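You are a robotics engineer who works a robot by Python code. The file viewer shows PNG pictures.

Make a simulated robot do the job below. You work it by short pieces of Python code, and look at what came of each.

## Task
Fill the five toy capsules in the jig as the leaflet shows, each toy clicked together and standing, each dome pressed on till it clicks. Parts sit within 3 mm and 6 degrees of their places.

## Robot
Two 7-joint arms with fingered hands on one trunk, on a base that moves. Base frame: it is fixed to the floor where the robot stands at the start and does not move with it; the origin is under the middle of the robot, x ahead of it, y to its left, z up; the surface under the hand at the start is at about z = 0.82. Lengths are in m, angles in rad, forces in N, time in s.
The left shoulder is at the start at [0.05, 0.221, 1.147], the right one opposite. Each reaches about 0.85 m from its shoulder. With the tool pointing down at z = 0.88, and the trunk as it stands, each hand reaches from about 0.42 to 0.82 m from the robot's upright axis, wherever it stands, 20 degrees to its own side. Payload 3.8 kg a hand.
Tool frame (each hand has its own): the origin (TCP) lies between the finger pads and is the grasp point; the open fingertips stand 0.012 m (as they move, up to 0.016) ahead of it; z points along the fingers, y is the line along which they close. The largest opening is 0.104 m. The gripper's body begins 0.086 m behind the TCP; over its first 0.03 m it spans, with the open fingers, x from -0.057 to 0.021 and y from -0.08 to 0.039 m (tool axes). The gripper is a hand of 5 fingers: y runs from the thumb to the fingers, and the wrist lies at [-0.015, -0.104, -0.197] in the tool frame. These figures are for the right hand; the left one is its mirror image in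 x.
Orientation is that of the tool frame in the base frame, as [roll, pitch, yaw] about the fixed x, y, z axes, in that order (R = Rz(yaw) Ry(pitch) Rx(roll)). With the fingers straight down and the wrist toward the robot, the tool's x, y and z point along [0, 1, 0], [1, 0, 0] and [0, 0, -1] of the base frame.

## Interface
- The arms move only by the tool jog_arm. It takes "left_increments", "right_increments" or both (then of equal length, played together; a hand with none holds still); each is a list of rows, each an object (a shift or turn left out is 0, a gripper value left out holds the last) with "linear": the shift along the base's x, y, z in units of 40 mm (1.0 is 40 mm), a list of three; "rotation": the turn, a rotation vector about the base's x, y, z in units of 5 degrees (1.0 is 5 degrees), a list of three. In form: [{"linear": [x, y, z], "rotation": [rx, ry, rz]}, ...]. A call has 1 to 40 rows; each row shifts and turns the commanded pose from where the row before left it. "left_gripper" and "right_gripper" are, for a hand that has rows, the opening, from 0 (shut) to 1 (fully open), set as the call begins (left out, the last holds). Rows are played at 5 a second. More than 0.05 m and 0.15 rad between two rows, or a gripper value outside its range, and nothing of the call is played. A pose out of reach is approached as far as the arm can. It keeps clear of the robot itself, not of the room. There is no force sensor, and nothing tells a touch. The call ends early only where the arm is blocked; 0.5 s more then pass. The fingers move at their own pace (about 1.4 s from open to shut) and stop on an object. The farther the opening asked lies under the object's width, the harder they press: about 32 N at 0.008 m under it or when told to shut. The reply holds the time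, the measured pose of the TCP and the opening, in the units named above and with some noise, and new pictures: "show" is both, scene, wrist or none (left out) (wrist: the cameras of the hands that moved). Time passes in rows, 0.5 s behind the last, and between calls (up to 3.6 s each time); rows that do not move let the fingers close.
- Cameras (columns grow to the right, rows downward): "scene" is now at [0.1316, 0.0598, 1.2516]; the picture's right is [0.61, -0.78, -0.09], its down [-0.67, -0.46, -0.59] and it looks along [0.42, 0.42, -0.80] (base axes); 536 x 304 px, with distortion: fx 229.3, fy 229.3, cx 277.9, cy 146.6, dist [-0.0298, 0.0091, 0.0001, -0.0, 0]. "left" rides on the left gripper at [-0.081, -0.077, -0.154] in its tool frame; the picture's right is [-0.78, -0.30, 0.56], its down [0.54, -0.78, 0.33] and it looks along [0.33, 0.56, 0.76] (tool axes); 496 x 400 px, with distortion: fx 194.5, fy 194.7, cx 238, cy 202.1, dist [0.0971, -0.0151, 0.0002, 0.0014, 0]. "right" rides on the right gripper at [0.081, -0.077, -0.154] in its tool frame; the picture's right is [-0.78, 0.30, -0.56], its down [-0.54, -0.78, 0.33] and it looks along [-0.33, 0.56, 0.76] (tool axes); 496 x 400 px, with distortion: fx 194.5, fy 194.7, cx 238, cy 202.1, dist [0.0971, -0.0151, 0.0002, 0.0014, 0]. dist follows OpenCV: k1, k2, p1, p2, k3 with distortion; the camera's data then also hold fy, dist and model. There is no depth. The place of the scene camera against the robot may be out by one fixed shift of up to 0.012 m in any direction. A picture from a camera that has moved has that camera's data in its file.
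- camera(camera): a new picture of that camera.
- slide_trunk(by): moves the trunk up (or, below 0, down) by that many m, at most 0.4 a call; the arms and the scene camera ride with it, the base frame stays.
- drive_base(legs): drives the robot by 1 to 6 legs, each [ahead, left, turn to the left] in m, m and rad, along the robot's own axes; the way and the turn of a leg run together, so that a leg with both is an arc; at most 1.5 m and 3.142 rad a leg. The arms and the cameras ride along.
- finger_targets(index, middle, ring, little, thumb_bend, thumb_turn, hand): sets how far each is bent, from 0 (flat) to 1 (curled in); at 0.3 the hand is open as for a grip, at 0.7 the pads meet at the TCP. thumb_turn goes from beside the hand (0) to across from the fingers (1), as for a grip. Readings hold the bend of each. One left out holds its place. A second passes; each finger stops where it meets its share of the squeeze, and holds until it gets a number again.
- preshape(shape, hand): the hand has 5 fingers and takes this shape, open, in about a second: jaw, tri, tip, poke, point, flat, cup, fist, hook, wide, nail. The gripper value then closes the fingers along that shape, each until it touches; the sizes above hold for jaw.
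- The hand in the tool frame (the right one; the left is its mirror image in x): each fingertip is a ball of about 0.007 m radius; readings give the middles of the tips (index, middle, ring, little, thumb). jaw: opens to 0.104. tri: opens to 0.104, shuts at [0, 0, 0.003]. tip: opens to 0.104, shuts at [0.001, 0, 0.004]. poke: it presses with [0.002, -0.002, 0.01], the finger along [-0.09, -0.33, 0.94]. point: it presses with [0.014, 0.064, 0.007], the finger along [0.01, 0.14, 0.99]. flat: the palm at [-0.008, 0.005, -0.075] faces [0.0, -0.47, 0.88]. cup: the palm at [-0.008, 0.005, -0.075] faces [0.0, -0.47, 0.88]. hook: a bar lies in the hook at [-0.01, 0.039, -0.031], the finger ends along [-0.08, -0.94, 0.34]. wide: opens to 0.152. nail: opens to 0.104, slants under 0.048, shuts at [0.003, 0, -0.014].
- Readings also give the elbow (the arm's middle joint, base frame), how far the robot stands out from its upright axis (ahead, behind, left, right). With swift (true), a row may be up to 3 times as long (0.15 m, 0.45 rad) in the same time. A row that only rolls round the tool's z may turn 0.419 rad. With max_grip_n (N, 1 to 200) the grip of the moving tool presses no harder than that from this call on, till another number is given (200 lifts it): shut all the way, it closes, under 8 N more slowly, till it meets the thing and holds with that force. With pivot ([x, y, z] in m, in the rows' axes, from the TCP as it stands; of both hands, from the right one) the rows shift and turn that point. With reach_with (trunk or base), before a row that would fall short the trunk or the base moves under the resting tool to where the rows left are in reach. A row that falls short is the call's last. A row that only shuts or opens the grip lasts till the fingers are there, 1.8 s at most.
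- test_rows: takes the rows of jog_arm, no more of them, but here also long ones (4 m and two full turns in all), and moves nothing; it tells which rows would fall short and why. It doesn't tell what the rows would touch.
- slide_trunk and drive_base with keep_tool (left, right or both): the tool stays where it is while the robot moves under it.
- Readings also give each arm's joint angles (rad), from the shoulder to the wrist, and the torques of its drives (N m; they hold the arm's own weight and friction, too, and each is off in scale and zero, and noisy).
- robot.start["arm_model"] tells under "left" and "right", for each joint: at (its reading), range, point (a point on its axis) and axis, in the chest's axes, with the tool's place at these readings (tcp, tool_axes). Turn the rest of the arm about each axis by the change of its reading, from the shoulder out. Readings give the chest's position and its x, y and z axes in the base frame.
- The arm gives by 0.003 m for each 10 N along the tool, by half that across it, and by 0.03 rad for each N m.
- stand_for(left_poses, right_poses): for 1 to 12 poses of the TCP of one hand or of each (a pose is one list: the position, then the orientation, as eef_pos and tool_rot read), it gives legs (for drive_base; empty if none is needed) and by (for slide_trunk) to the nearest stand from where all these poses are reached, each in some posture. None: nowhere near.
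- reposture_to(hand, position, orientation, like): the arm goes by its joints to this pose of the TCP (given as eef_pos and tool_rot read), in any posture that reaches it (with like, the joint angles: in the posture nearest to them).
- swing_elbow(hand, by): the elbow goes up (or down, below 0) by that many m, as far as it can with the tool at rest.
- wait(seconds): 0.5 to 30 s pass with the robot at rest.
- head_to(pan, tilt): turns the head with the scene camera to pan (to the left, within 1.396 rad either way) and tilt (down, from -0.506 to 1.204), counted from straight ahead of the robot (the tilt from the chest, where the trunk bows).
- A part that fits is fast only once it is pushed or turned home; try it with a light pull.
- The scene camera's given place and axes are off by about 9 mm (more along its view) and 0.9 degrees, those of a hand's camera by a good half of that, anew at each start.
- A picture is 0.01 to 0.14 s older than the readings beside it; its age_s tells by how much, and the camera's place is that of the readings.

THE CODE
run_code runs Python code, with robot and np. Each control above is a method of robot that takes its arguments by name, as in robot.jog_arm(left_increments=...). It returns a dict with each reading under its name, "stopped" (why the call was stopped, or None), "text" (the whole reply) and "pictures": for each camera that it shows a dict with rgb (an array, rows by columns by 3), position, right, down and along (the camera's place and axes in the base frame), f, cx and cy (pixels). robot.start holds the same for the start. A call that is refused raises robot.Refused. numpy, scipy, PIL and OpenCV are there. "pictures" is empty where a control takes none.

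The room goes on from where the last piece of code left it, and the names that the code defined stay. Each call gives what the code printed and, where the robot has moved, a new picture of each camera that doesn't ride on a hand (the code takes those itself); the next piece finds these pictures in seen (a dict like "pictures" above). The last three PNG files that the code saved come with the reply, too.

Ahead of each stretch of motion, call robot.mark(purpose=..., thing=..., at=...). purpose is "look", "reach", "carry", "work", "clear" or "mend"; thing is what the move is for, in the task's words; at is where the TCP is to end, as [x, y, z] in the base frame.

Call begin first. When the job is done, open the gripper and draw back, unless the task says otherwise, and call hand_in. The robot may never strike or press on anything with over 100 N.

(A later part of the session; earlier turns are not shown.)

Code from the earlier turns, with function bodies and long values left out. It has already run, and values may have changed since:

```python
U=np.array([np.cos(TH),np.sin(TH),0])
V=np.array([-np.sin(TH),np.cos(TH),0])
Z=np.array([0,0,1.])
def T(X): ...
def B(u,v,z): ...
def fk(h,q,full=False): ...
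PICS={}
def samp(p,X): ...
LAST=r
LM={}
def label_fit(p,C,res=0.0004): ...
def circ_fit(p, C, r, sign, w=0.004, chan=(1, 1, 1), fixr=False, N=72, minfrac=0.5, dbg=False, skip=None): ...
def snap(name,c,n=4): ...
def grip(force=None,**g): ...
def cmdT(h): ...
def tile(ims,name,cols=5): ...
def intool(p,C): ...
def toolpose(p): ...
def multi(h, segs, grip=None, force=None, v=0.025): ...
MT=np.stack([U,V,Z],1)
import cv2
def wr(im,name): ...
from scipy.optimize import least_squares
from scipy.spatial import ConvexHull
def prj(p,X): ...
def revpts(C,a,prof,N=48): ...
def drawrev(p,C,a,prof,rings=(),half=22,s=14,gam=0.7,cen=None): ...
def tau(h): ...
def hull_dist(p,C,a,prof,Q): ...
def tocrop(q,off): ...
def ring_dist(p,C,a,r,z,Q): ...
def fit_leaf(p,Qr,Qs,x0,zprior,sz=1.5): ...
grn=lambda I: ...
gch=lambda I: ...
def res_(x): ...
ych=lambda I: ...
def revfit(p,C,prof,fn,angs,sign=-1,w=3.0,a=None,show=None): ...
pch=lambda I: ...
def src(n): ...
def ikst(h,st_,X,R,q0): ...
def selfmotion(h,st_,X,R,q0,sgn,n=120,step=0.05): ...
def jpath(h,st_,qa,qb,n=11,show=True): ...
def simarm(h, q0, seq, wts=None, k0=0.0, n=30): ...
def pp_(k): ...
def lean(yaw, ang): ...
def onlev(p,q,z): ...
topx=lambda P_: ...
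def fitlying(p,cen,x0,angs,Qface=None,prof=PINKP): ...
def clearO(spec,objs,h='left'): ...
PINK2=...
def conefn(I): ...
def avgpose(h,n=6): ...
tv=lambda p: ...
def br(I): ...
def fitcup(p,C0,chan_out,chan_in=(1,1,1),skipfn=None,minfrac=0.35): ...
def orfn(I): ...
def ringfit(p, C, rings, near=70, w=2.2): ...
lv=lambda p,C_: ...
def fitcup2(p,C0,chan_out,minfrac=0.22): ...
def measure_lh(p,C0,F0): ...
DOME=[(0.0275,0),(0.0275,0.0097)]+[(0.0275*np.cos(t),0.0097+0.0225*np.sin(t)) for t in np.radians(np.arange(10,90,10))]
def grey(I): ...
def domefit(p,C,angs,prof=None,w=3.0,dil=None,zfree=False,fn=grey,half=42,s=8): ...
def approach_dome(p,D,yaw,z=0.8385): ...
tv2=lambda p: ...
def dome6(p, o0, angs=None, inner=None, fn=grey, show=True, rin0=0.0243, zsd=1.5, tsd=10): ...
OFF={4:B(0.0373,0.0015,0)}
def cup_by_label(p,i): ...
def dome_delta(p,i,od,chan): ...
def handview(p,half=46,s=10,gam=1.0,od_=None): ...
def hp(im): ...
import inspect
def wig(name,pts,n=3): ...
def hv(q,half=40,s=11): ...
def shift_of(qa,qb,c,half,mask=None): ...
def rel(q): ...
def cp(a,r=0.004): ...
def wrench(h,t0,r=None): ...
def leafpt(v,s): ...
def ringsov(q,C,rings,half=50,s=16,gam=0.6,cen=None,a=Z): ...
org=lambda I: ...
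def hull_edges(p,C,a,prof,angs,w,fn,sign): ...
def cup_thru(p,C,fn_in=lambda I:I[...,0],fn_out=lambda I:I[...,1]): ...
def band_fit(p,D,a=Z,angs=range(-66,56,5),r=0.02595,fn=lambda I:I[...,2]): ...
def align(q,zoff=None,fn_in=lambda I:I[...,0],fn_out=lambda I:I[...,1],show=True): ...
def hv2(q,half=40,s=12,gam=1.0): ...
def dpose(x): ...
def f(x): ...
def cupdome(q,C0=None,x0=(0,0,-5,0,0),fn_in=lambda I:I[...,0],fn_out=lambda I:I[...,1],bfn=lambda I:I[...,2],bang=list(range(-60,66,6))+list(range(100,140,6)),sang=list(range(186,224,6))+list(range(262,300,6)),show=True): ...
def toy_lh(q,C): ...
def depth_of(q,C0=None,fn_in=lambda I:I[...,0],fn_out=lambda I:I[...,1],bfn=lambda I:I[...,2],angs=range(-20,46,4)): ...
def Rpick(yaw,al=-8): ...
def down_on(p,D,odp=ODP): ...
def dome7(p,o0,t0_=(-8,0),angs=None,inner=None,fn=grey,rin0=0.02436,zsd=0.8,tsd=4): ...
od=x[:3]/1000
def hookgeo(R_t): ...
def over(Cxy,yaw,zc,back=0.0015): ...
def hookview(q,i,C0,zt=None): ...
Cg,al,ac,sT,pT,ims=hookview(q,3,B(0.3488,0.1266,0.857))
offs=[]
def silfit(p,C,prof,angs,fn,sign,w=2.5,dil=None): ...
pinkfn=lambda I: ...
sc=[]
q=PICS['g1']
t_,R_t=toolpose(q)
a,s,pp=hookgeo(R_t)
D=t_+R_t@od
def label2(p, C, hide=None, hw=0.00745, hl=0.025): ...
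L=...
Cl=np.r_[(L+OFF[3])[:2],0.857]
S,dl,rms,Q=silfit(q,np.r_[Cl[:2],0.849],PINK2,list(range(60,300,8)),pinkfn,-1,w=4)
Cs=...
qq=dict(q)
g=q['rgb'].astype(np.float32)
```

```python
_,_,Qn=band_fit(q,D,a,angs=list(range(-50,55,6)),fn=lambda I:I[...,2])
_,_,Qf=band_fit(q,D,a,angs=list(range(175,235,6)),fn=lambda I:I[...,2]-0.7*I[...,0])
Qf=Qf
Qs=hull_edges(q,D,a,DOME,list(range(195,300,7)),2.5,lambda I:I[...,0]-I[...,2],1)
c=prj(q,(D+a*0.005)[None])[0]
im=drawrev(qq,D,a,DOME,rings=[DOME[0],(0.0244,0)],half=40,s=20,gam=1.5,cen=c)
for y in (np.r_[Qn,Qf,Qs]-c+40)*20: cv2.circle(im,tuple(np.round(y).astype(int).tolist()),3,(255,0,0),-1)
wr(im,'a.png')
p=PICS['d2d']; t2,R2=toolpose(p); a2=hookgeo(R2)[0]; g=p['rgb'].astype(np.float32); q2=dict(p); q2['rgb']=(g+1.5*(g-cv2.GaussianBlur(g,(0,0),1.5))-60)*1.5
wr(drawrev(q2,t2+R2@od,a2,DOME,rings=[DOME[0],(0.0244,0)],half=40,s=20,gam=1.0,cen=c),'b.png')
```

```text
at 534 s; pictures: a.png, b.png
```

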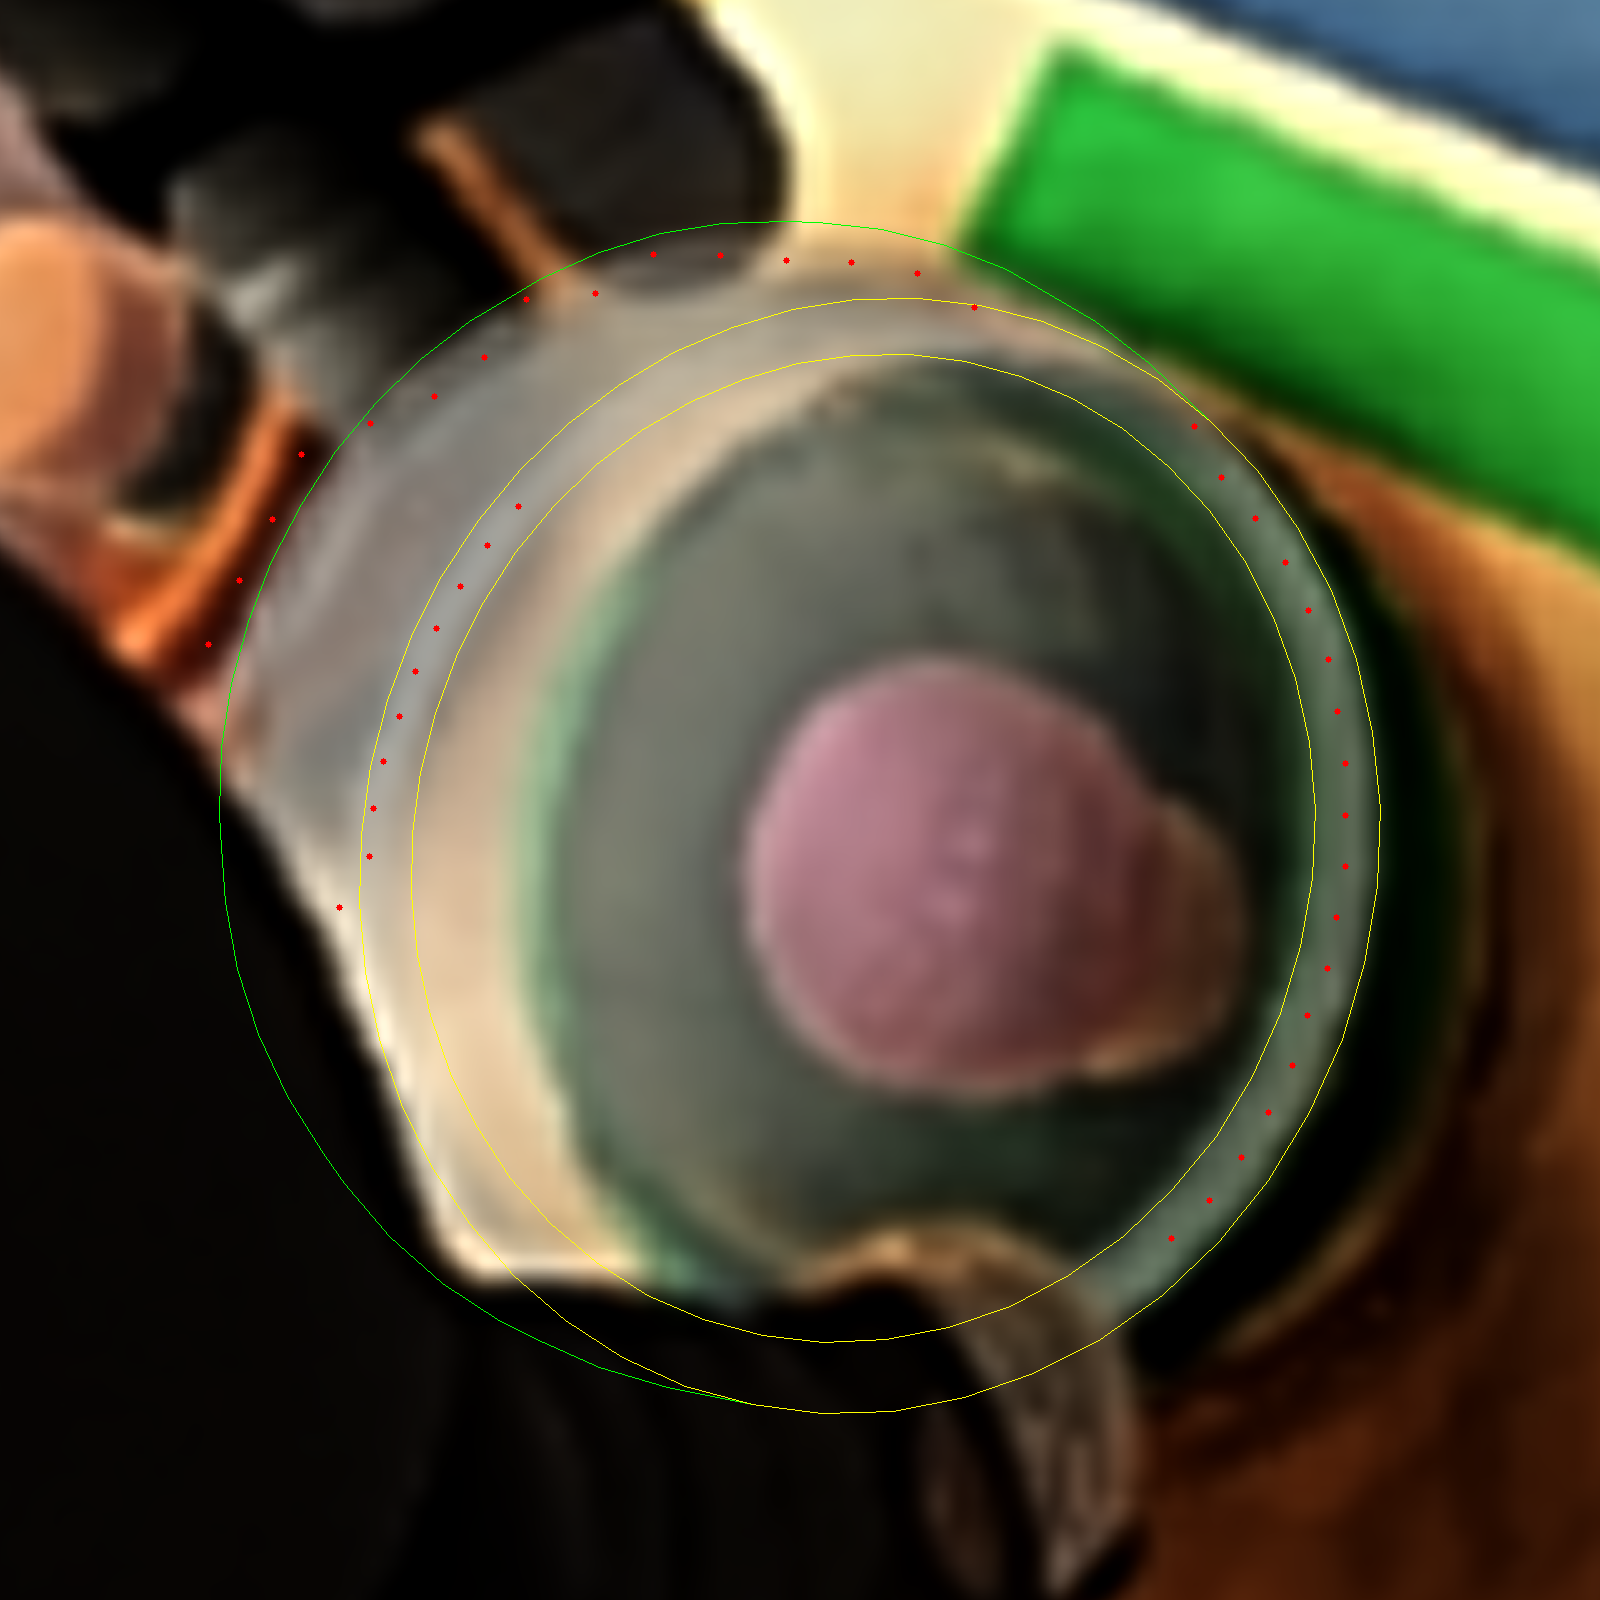

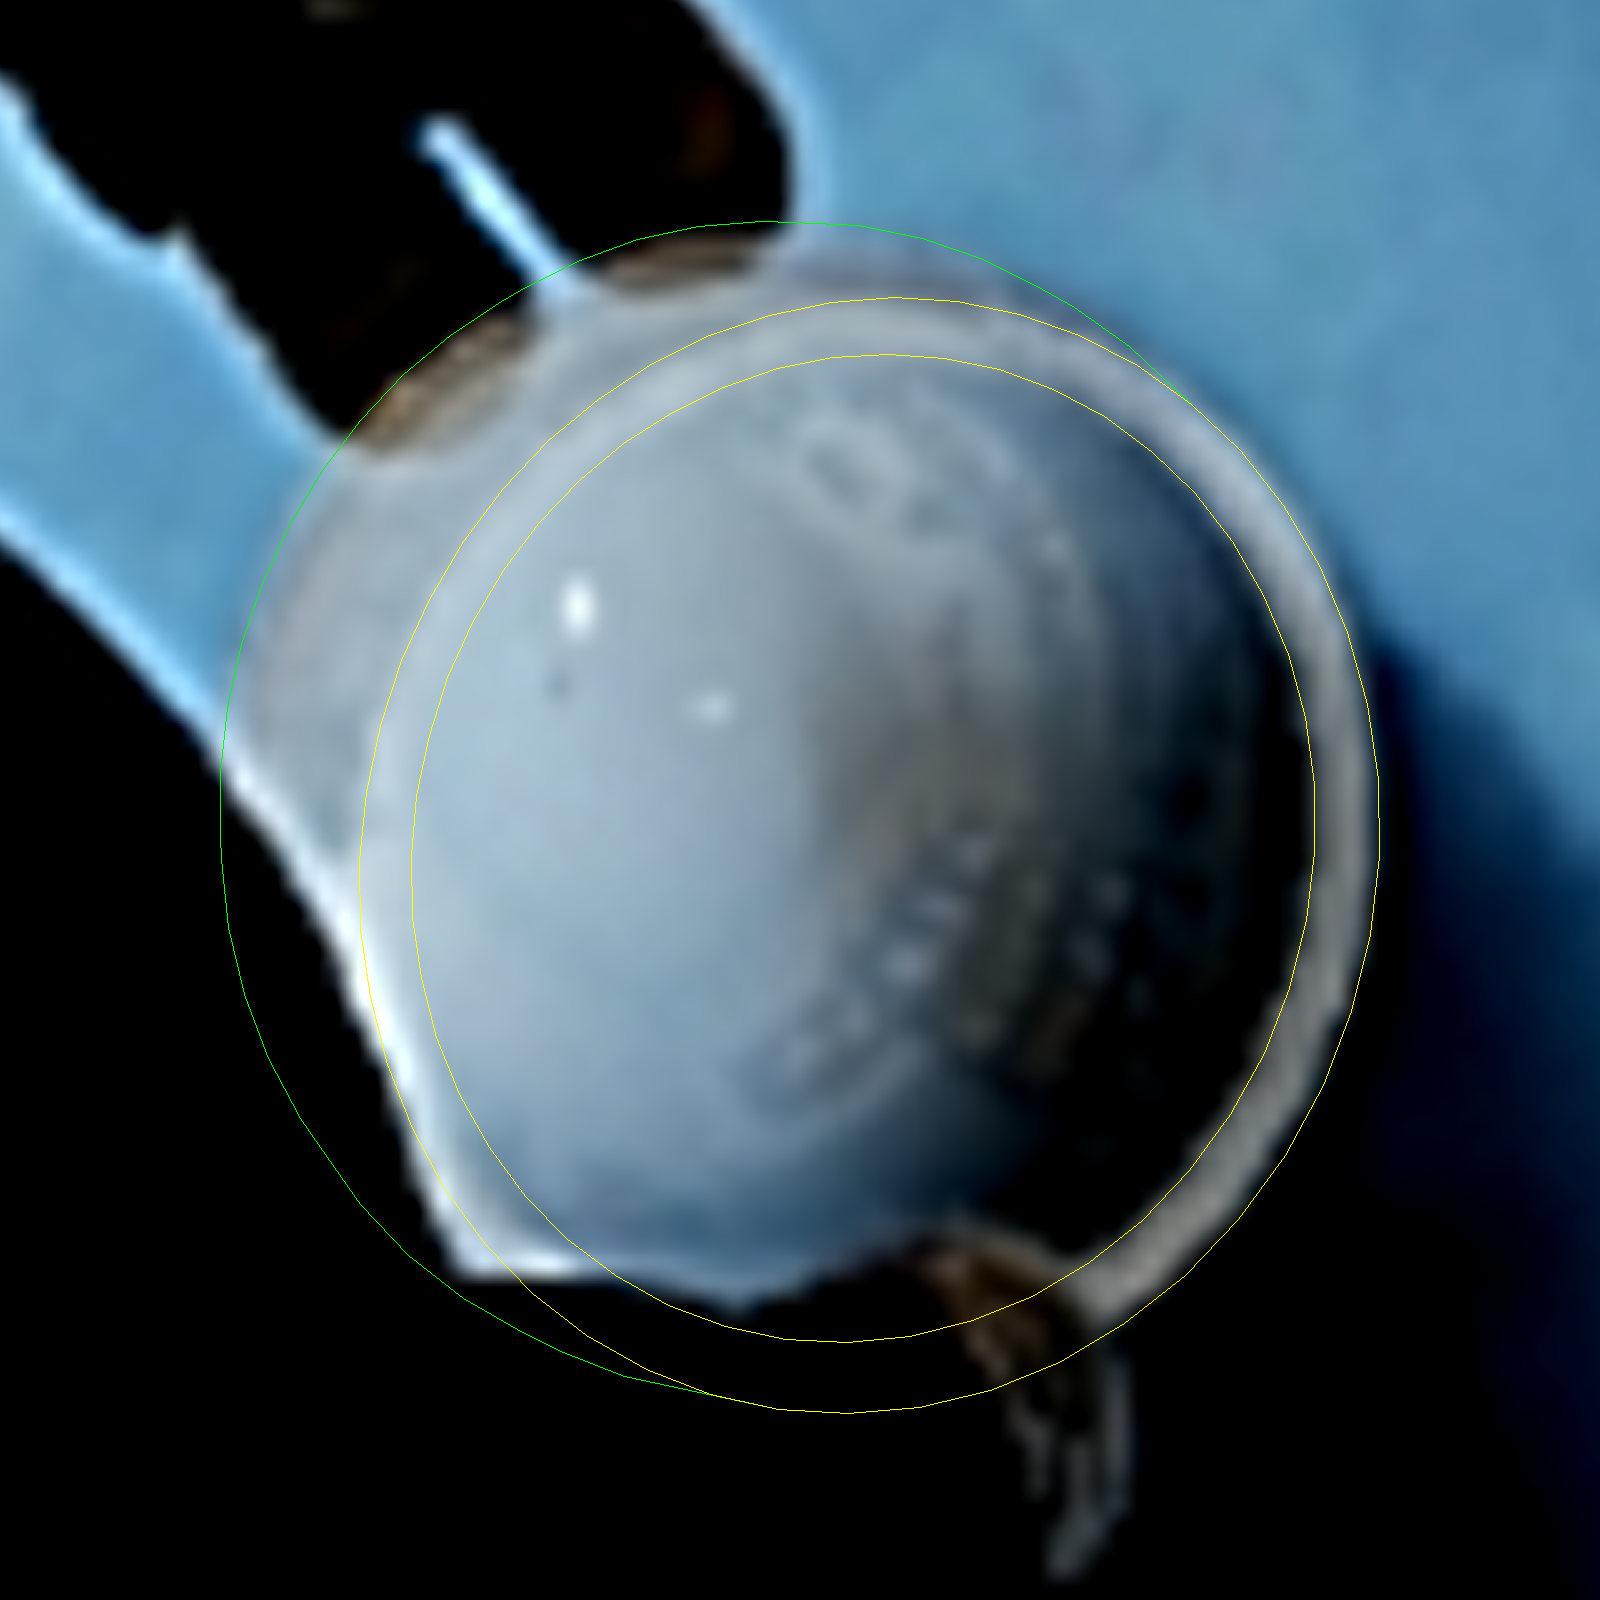

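```python
def hook2(q,i,zt=None,extra=None):
    t_,R_t=toolpose(q); dz=0 if zt is None else t_[2]-zt; a,s,pp=hookgeo(R_t); D=t_+R_t@od
    L,cnt,rms=label2(q,LM['l%d'%i]+Z*dz); Cl=L+OFF[i]; Cl[2]=0.857+dz; d=(Cl-D)*1000
    out=f"{q['name']} label {T(L)[:2]} {cnt} {rms} | along {d@s:.2f} across {d@pp:.2f} centre over lip {-d[2]:.1f}"
    if extra is not None:
        Ct=extra(q,Cl); e=(Ct-D)*1000; out+=f" | by toy along {e@s:.2f} across {e@pp:.2f}; toy-label along {(e-d)@s:.2f} across {(e-d)@pp:.2f}"
    print(out)
    c=prj(q,(Cl+Z*0.0)[None])[0]
    qq=dict(q); g=q['rgb'].astype(np.float32); qq['rgb']=g+1.0*(g-cv2.GaussianBlur(g,(0,0),1.3))
    im=ringsov(qq,Cl,[(21.2,0),(24.3,0),(24.3,-7),(27.5,-7)],half=40,s=12,gam=0.9,cen=c)
    im2=drawrev(qq,D,a,DOME,rings=[DOME[0],(0.0244,0)],half=40,s=12,gam=0.9,cen=c)
    return d@s,d@pp,T(s),T(pp),[im,im2]
o3=S-Cl
def toy3(q,Cl): return silfit(q,Cl+o3,PINK2,list(range(60,300,8)),pinkfn,-1,w=4)[0]-o3
robot.mark(purpose='work',thing='second dome on the green capsule',at=[float(x) for x in B(0.3464,0.1255,0.875)])
c_=cmdT('left'); mv=(-1.1*sT-0.55*pT)/1000; n1=c_+mv
multi('left',[([(n1[0],n1[1],c_[2]-0.0015)],None,1),([(n1[0],n1[1],0.8752)],None,3)])
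q=snap('g2','left',10); al,ac,sT,pT,ims=hook2(q,3,None,toy3); hook2(q,3,cmdT('left')[2],toy3); tile(ims,'a.png',2)
```

```text
left T [0.3443 0.1258 0.8732] yaw -125.6 tilt [-0.01 -0.15] w 0.0437 q [0.733, 0.538, -0.283, 1.168, 0.752, -1.114, -0.246] t 535.4 ('err', array([-0.9, -0.2, -2. ]))
g2 label [0.3125 0.1267] [4, 15, 7, 5] 0.13 | along 2.13 across 0.97 centre over lip -2.0 | by toy along 1.79 across 0.79; toy-label along -0.35 across -0.19
g2 label [0.3123 0.1257] [4, 15, 7, 5] 0.13 | along 2.76 across 0.13 centre over lip 0.0 | by toy along 2.86 across 0.19; toy-label along 0.10 across 0.06
at 535 s; pictures: scene, a.png
```

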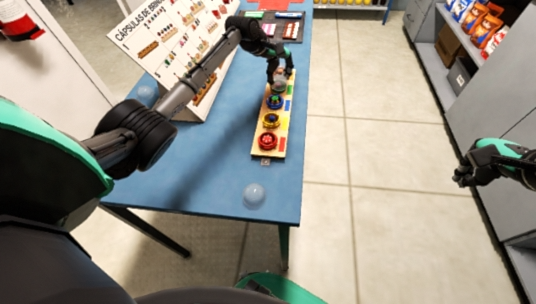

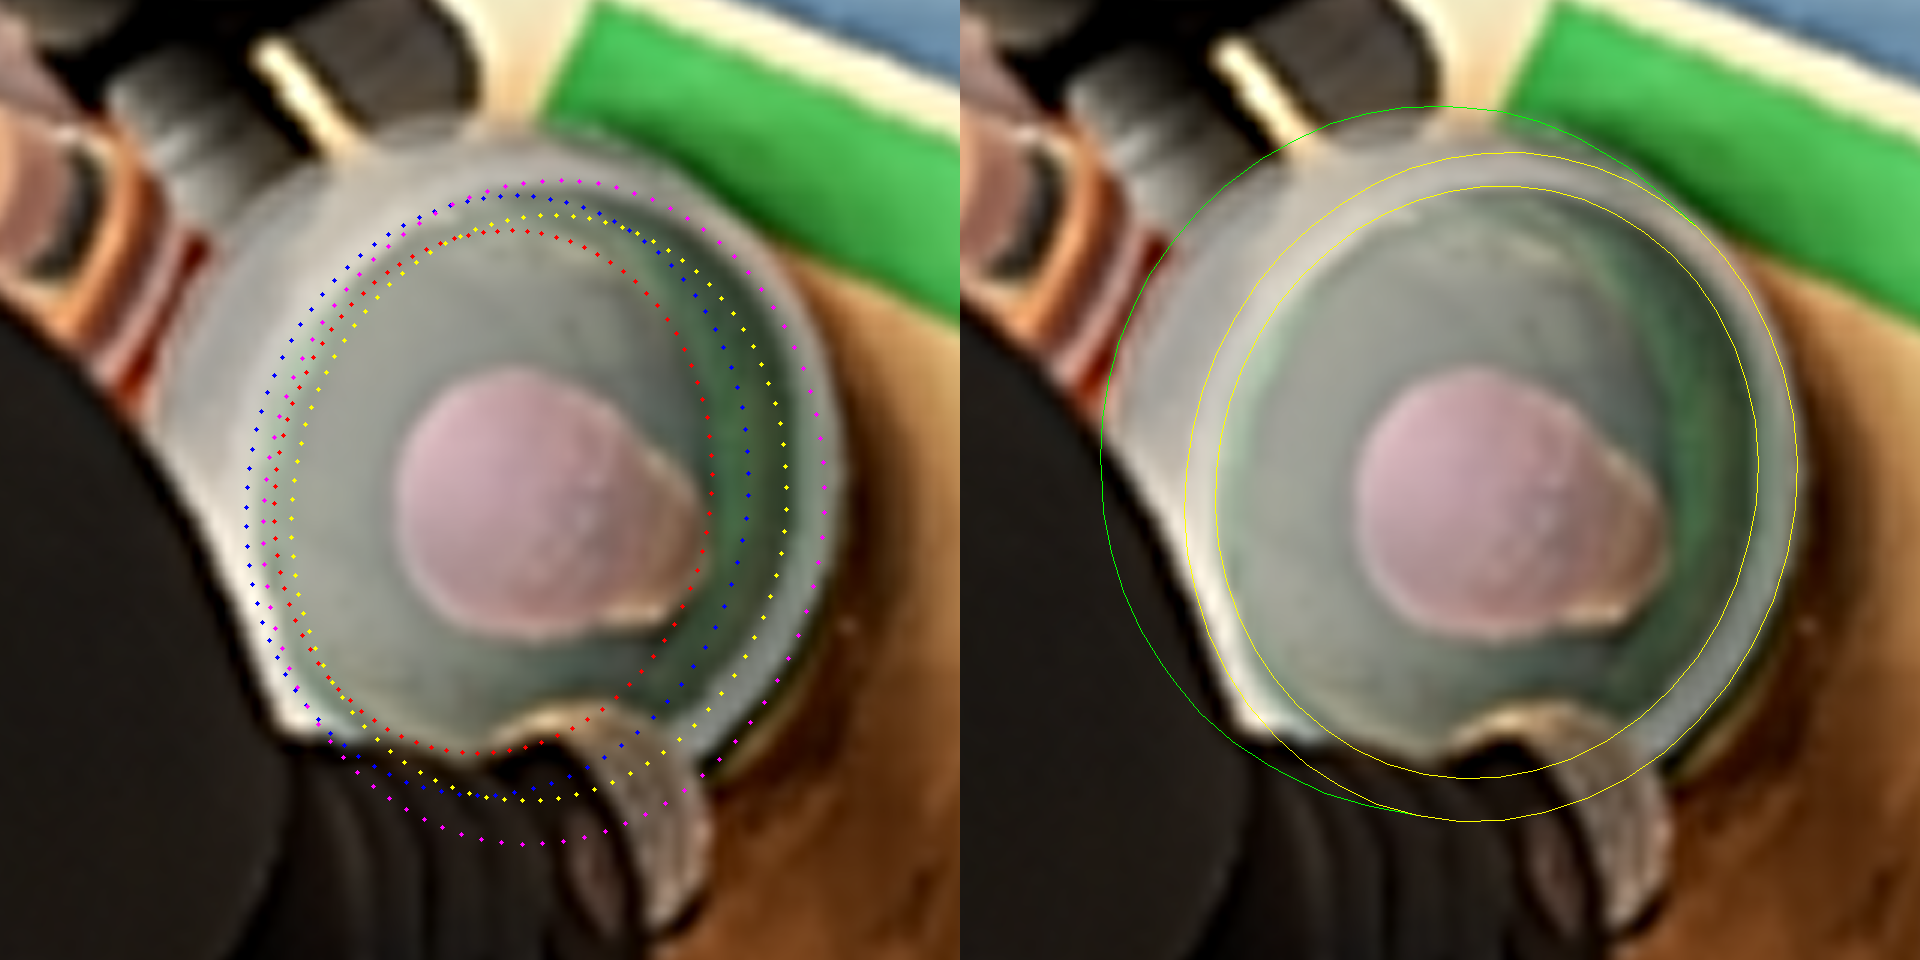

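```python
c_=cmdT('left'); n1=c_+(3.4*sT+0.4*pT)/1000
multi('left',[([tuple(n1)],None,4)])
q=snap('g3','left',10); al,ac,sT,pT,ims=hook2(q,3,None,toy3); hook2(q,3,cmdT('left')[2]-0.0005,toy3); tile(ims,'a.png',2)
```

```text
left T [0.3464 0.1247 0.8744] yaw -125.7 tilt [-0.07 -0.15] w 0.0437 q [0.74, 0.538, -0.281, 1.154, 0.756, -1.112, -0.257] t 536.3 ('err', array([-1.4,  1. , -0.8]))
g3 label [0.3124 0.1266] [4, 15, 7, 6] 0.14 | along -0.05 across 0.02 centre over lip -0.8 | by toy along -0.20 across -0.08; toy-label along -0.15 across -0.10
g3 label [0.3123 0.1264] [4, 15, 7, 6] 0.14 | along 0.05 across -0.12 centre over lip -0.5 | by toy along -0.02 across -0.18; toy-label along -0.07 across -0.06
at 536 s; pictures: scene, a.png
```

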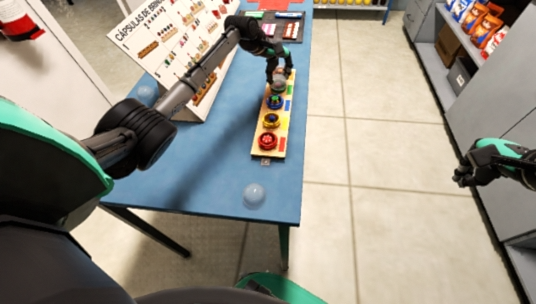

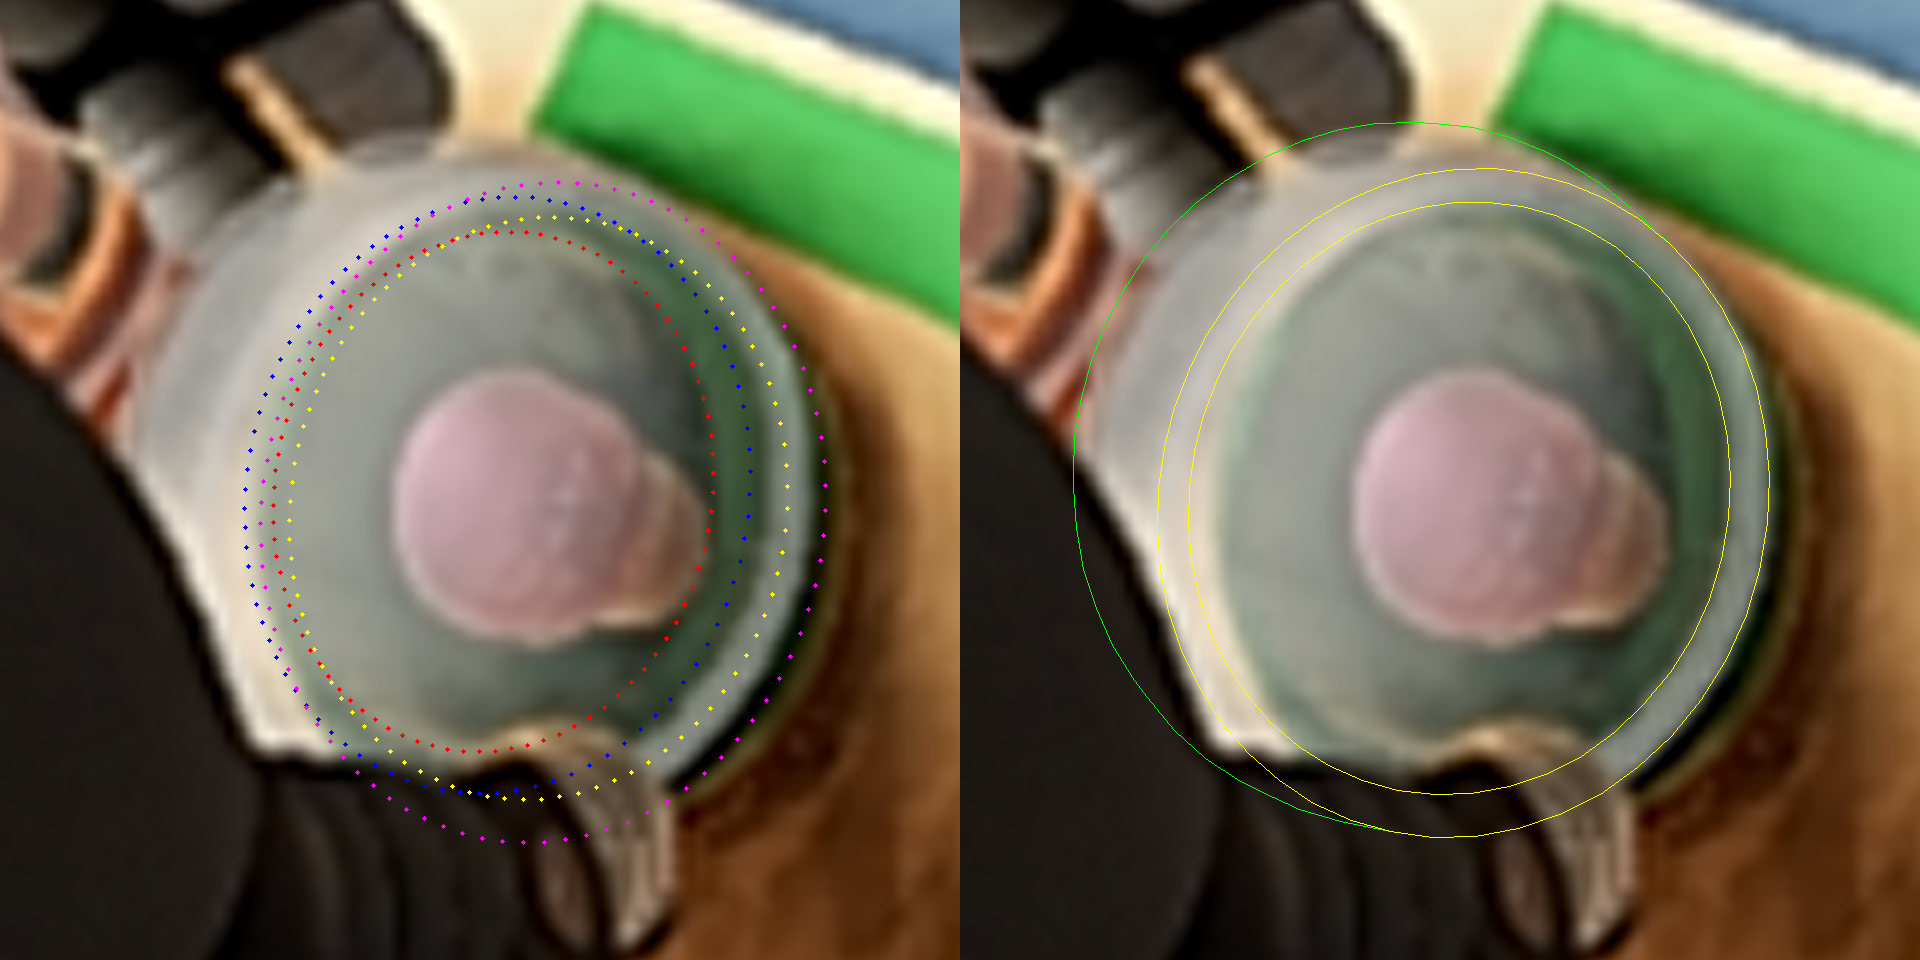

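```python
c_=cmdT('left'); n1=c_+(1.3*sT)/1000
multi('left',[([tuple(n1)],None,2)])
q=snap('g4','left',10); al,ac,sT,pT,ims=hook2(q,3,None,toy3); hook2(q,3,cmdT('left')[2]-0.0005,toy3); tile(ims,'a.png',2)
```

```text
left T [0.3476 0.1243 0.8731] yaw -125.6 tilt [-0.01  0.01] w 0.0438 q [0.744, 0.538, -0.281, 1.145, 0.757, -1.11, -0.262] t 536.9 ('err', array([-1.1,  1.6, -2.1]))
g4 label [0.3117 0.1283] [5, 15, 7, 7] 0.13 | along -2.88 across 0.03 centre over lip -2.1 | by toy along -1.36 across 0.56; toy-label along 1.52 across 0.53
g4 label [0.3115 0.1276] [5, 15, 7, 7] 0.14 | along -2.46 across -0.62 centre over lip -0.5 | by toy along -0.52 across 0.07; toy-label along 1.94 across 0.69
at 537 s; pictures: scene, a.png
```

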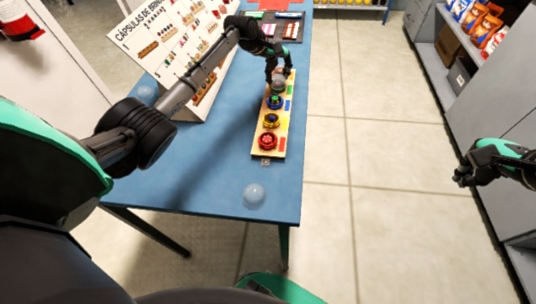

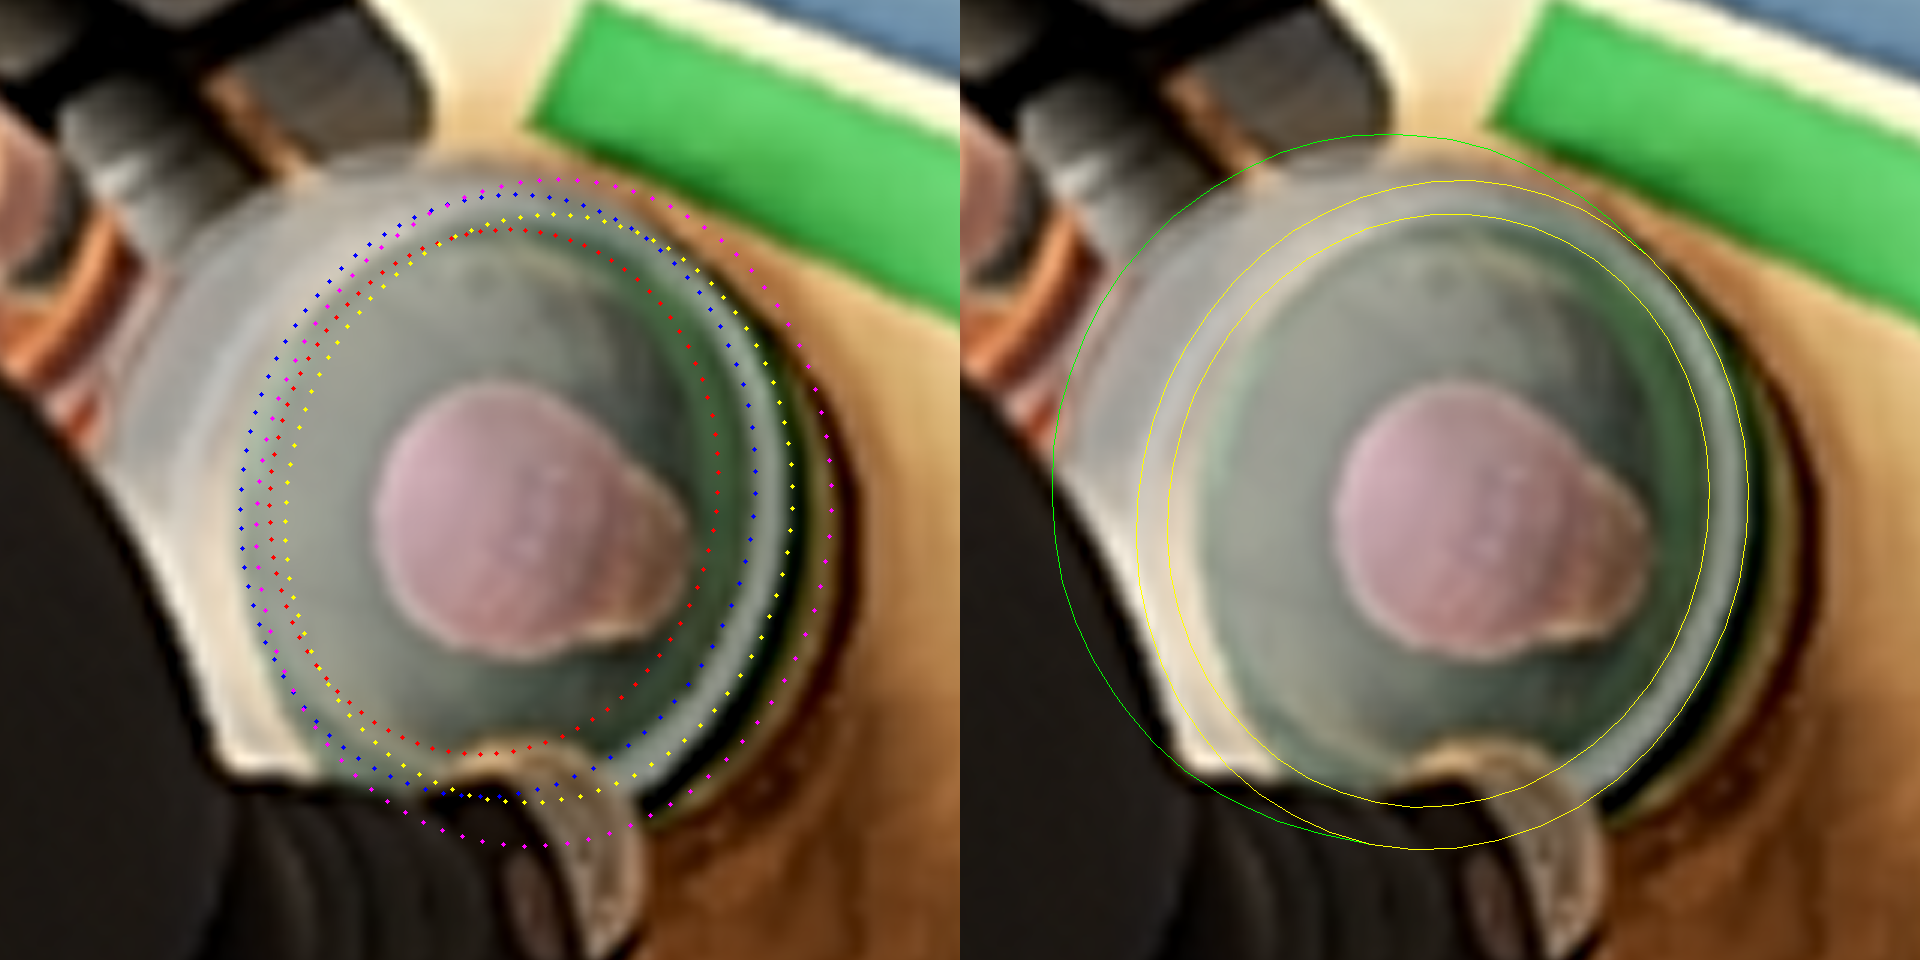

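```python
grip(force=4,left=0.57)
q=snap('g5','left',12)
def seatview(q,i,Cc):
    c=prj(q,(Cc-Z*0.004)[None])[0]
    qq=dict(q); g=q['rgb'].astype(np.float32); qq['rgb']=g+1.0*(g-cv2.GaussianBlur(g,(0,0),1.3))
    im=ringsov(qq,Cc,[(21.2,0),(24.3,0)],half=40,s=12,gam=0.9,cen=c)
    im2=drawrev(qq,Cc-Z*0.0055,Z,DOME,rings=[DOME[0],(0.0244,0)],half=40,s=12,gam=0.9,cen=c)
    print('cup',T(Cc),'in tool',(intool(q,Cc)*1000).round(2)); return [im,im2]
Cc=toy3(q,B(0.3495,0.1255,0.857)); tile(seatview(q,3,Cc),'a.png',2)
```

```text
left T [0.3475 0.1244 0.8734] yaw -125.6 tilt [-0.01 -0.03] w 0.0594 q [0.744, 0.538, -0.281, 1.147, 0.757, -1.108, -0.262] t 538.6 ('err', array([-1.2,  1.6, -1.8]))
   tips [[-0.0094, 0.0364, 0.004], [0.0078, 0.0376, 0.0044], [0.0005, -0.0382, 0.0027]]
cup [0.3498 0.1273 0.857 ] in tool [ 0.19 -3.72 16.36]
at 539 s; pictures: scene, a.png
```

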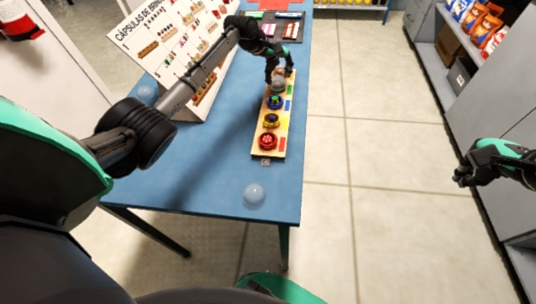

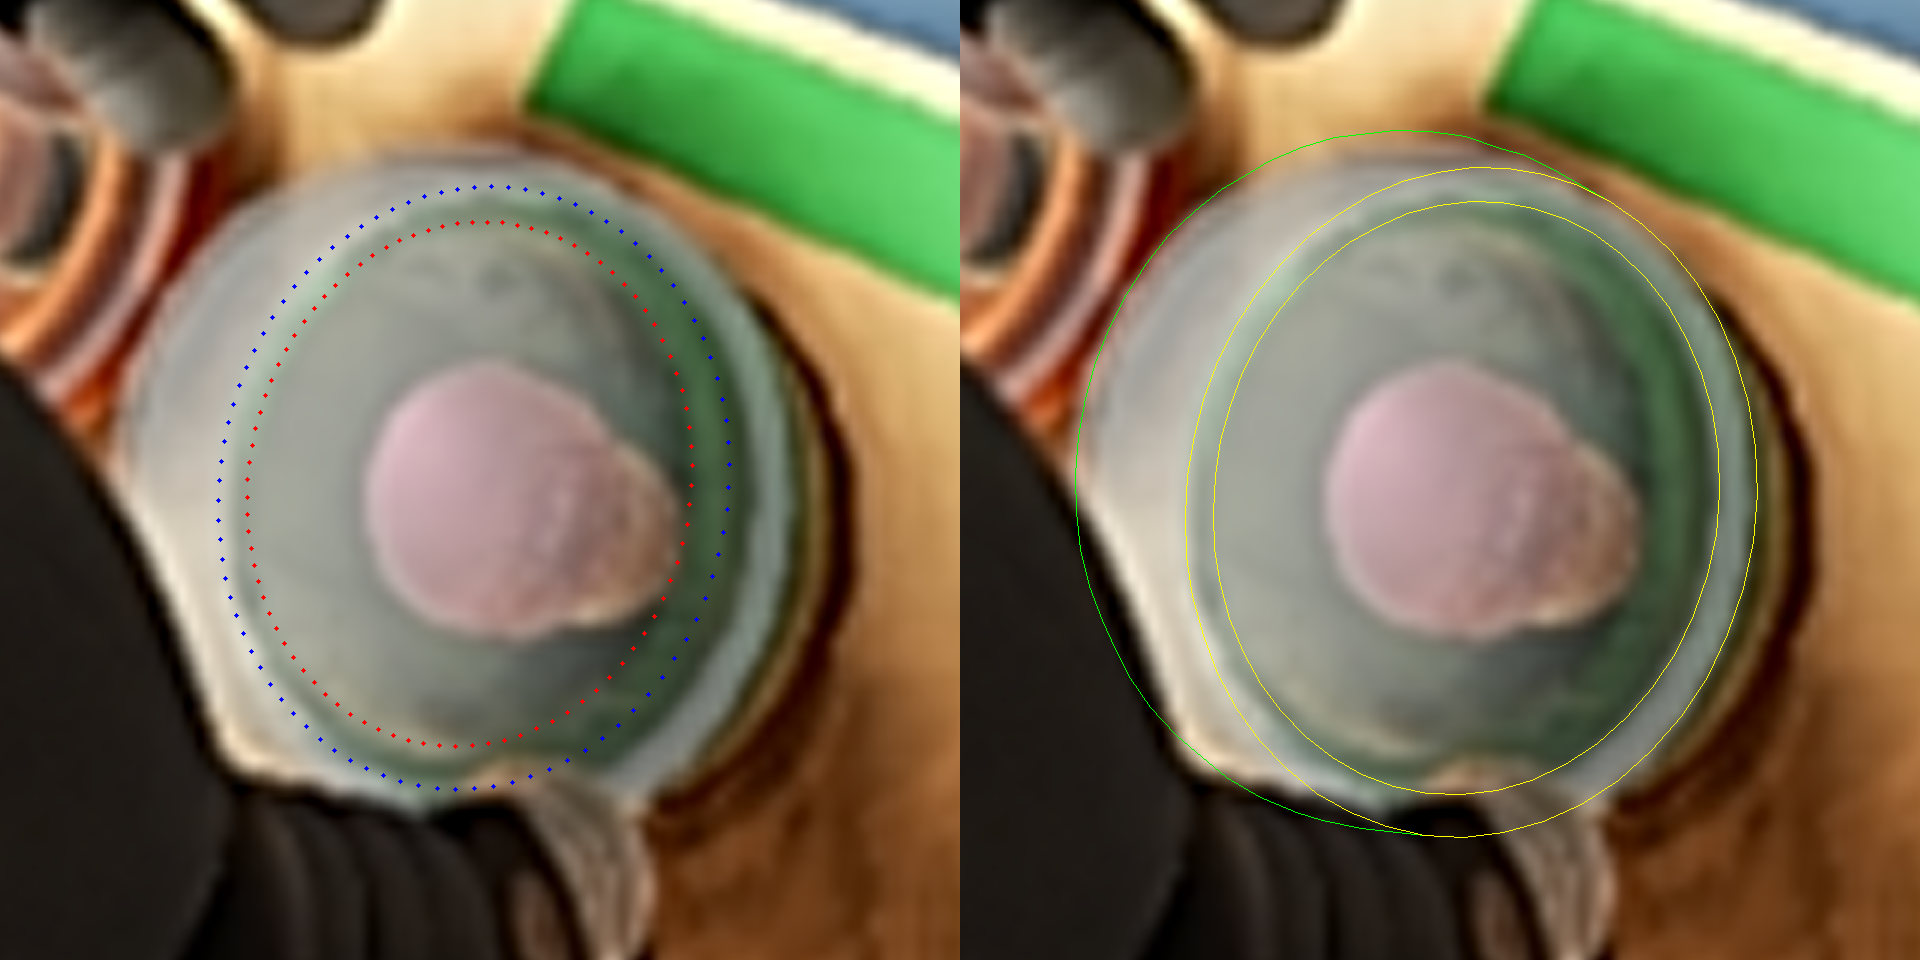

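```python
t_,R_t=toolpose(q); c_=cmdT('left'); ct=intool(q,Cc)*1000+np.array([0.35,0.35,0])
dd=T(R_t@np.r_[ct[:2]-np.array([-0.3,-1.2]),0])/1000
cS=np.array([c_[0]+dd[0],c_[1]+dd[1],0.8692]); print(cS)
multi('left',[([(cS[0],cS[1],c_[2]-0.002),tuple(cS)],None,3)])
q=snap('g6','left',8); Cc=toy3(q,Cc); tile(seatview(q,3,Cc),'a.png',2)
# joint compliance from the presses at the orange cup
def jac(h,r):
    Rc=np.array(r['chest axes']).T; p,Rt,pts_,ax=fk(h,np.array(r[h+'_joint angles']),True)
    return (np.array([np.cross(ax[i],p-pts_[i]) for i in range(7)])@Rc.T@MT).T,(np.array(ax)@Rc.T@MT).T
obs=[('x3',(0,-0.2,26.1),(-5.2,-1.7,21.4)),('xe',(-0.6,1.4,25.8),(-5.4,-0.6,20.3)),('w6',(-1.6,5.9,40.2),(-8.8,-2.5,30.6)),('w3',(0.3,4,30.3),(-6.5,-2.4,22.7))]
def Cmat(r,k):
    Jv,Jw=jac('left',r); return Jv@np.diag(np.array([k[0],k[0],k[1],k[1],k[2],k[2],k[2]]))@Jv.T*1000
s_=least_squares(lambda k:np.r_[np.concatenate([Cmat(PICS[n]['r'],k)@np.array(F)-(np.array(e)-[-1.1,0.6,0.2]) for n,F,e in obs]),(k[0]-k[1])*300],[0.001,0.001,0.005],bounds=(0,1),x_scale=0.001); KC=s_.x; print(KC,s_.fun.round(1))
print(Cmat(PICS['xe']['r'],KC).round(3)); print(Cmat(LAST,KC).round(3))
```

```text
[0.3506 0.124  0.8692]
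left T [0.35   0.124  0.8687] yaw -125.6 tilt [-0.01 -0.23] w 0.0596 q [0.733, 0.539, -0.278, 1.145, 0.761, -1.098, -0.267] t 539.6 ('err', array([-0.7,  0. , -0.5]))
cup [0.3504 0.1251 0.857 ] in tool [-0.25 -1.16 11.74]
[0.0006 0.0023 0.    ] [-1.7 -5.2 -3.  -1.9 -6.1 -2.7 -2.5 -7.7 -4.  -1.4 -5.1 -3.  -0.5]
[[ 0.543  0.01  -0.227]
 [ 0.01   0.141 -0.292]
 [-0.227 -0.292  0.686]]
[[ 0.488 -0.093 -0.122]
 [-0.093  0.164 -0.269]
 [-0.122 -0.269  0.674]]
at 540 s; pictures: scene, a.png
```

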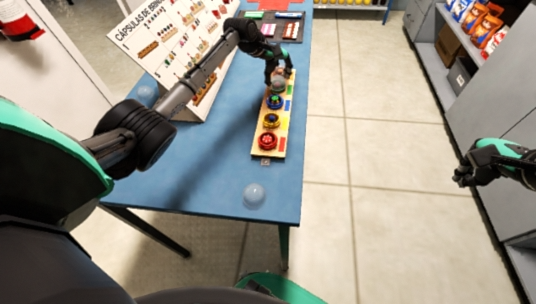

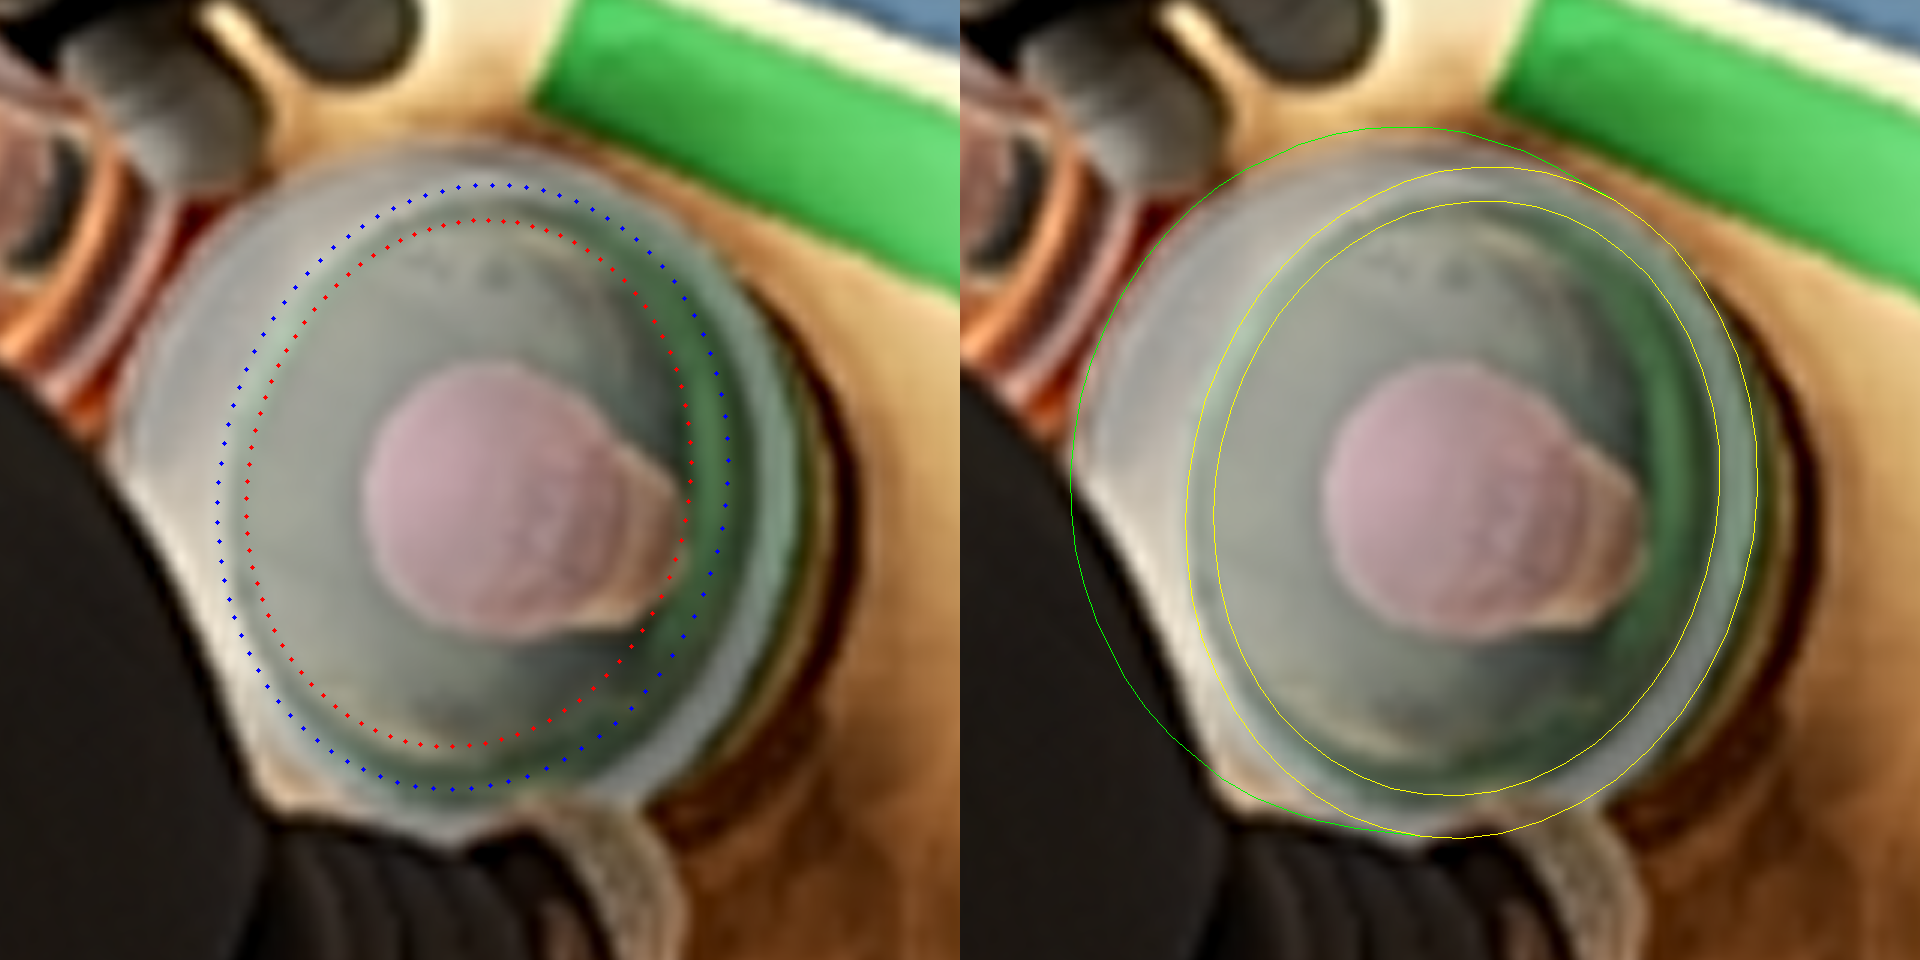

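```python
t0=tau('left')
grip(force=4,left=0)
qd=snap('g7','left',6)
comp=np.array([0.17,0.10,-1.]); c_=cmdT('left')
multi('left',[([tuple(c_+comp*0.002)],None,3),([tuple(c_+comp*0.021)],None,6)],grip=0,force=18)
q=snap('g8','left',8); print(wrench('left',t0)[0])
tile([hv2(qd),hv2(q)],'a.png',2)
```

```text
left T [0.3499 0.1241 0.8688] yaw -125.6 tilt [-0.01 -0.26] w 0.0475 q [0.731, 0.539, -0.278, 1.145, 0.761, -1.098, -0.267] t 541.0 ('err', array([-0.8,  0.1, -0.4]))
   tips [[-0.0079, 0.0311, 0.004], [0.0079, 0.0298, 0.0036], [0.0, -0.0338, 0.0032]]
left T [0.351  0.1244 0.8648] yaw -125.7 tilt [-0.52 -1.14] w 0.0433 q [0.721, 0.536, -0.272, 1.133, 0.768, -1.065, -0.283] t 543.1 ('err', array([-3.2, -1.7, 16.6]))
[-0.8  1.1 24.8]
at 543 s; pictures: scene, a.png
```

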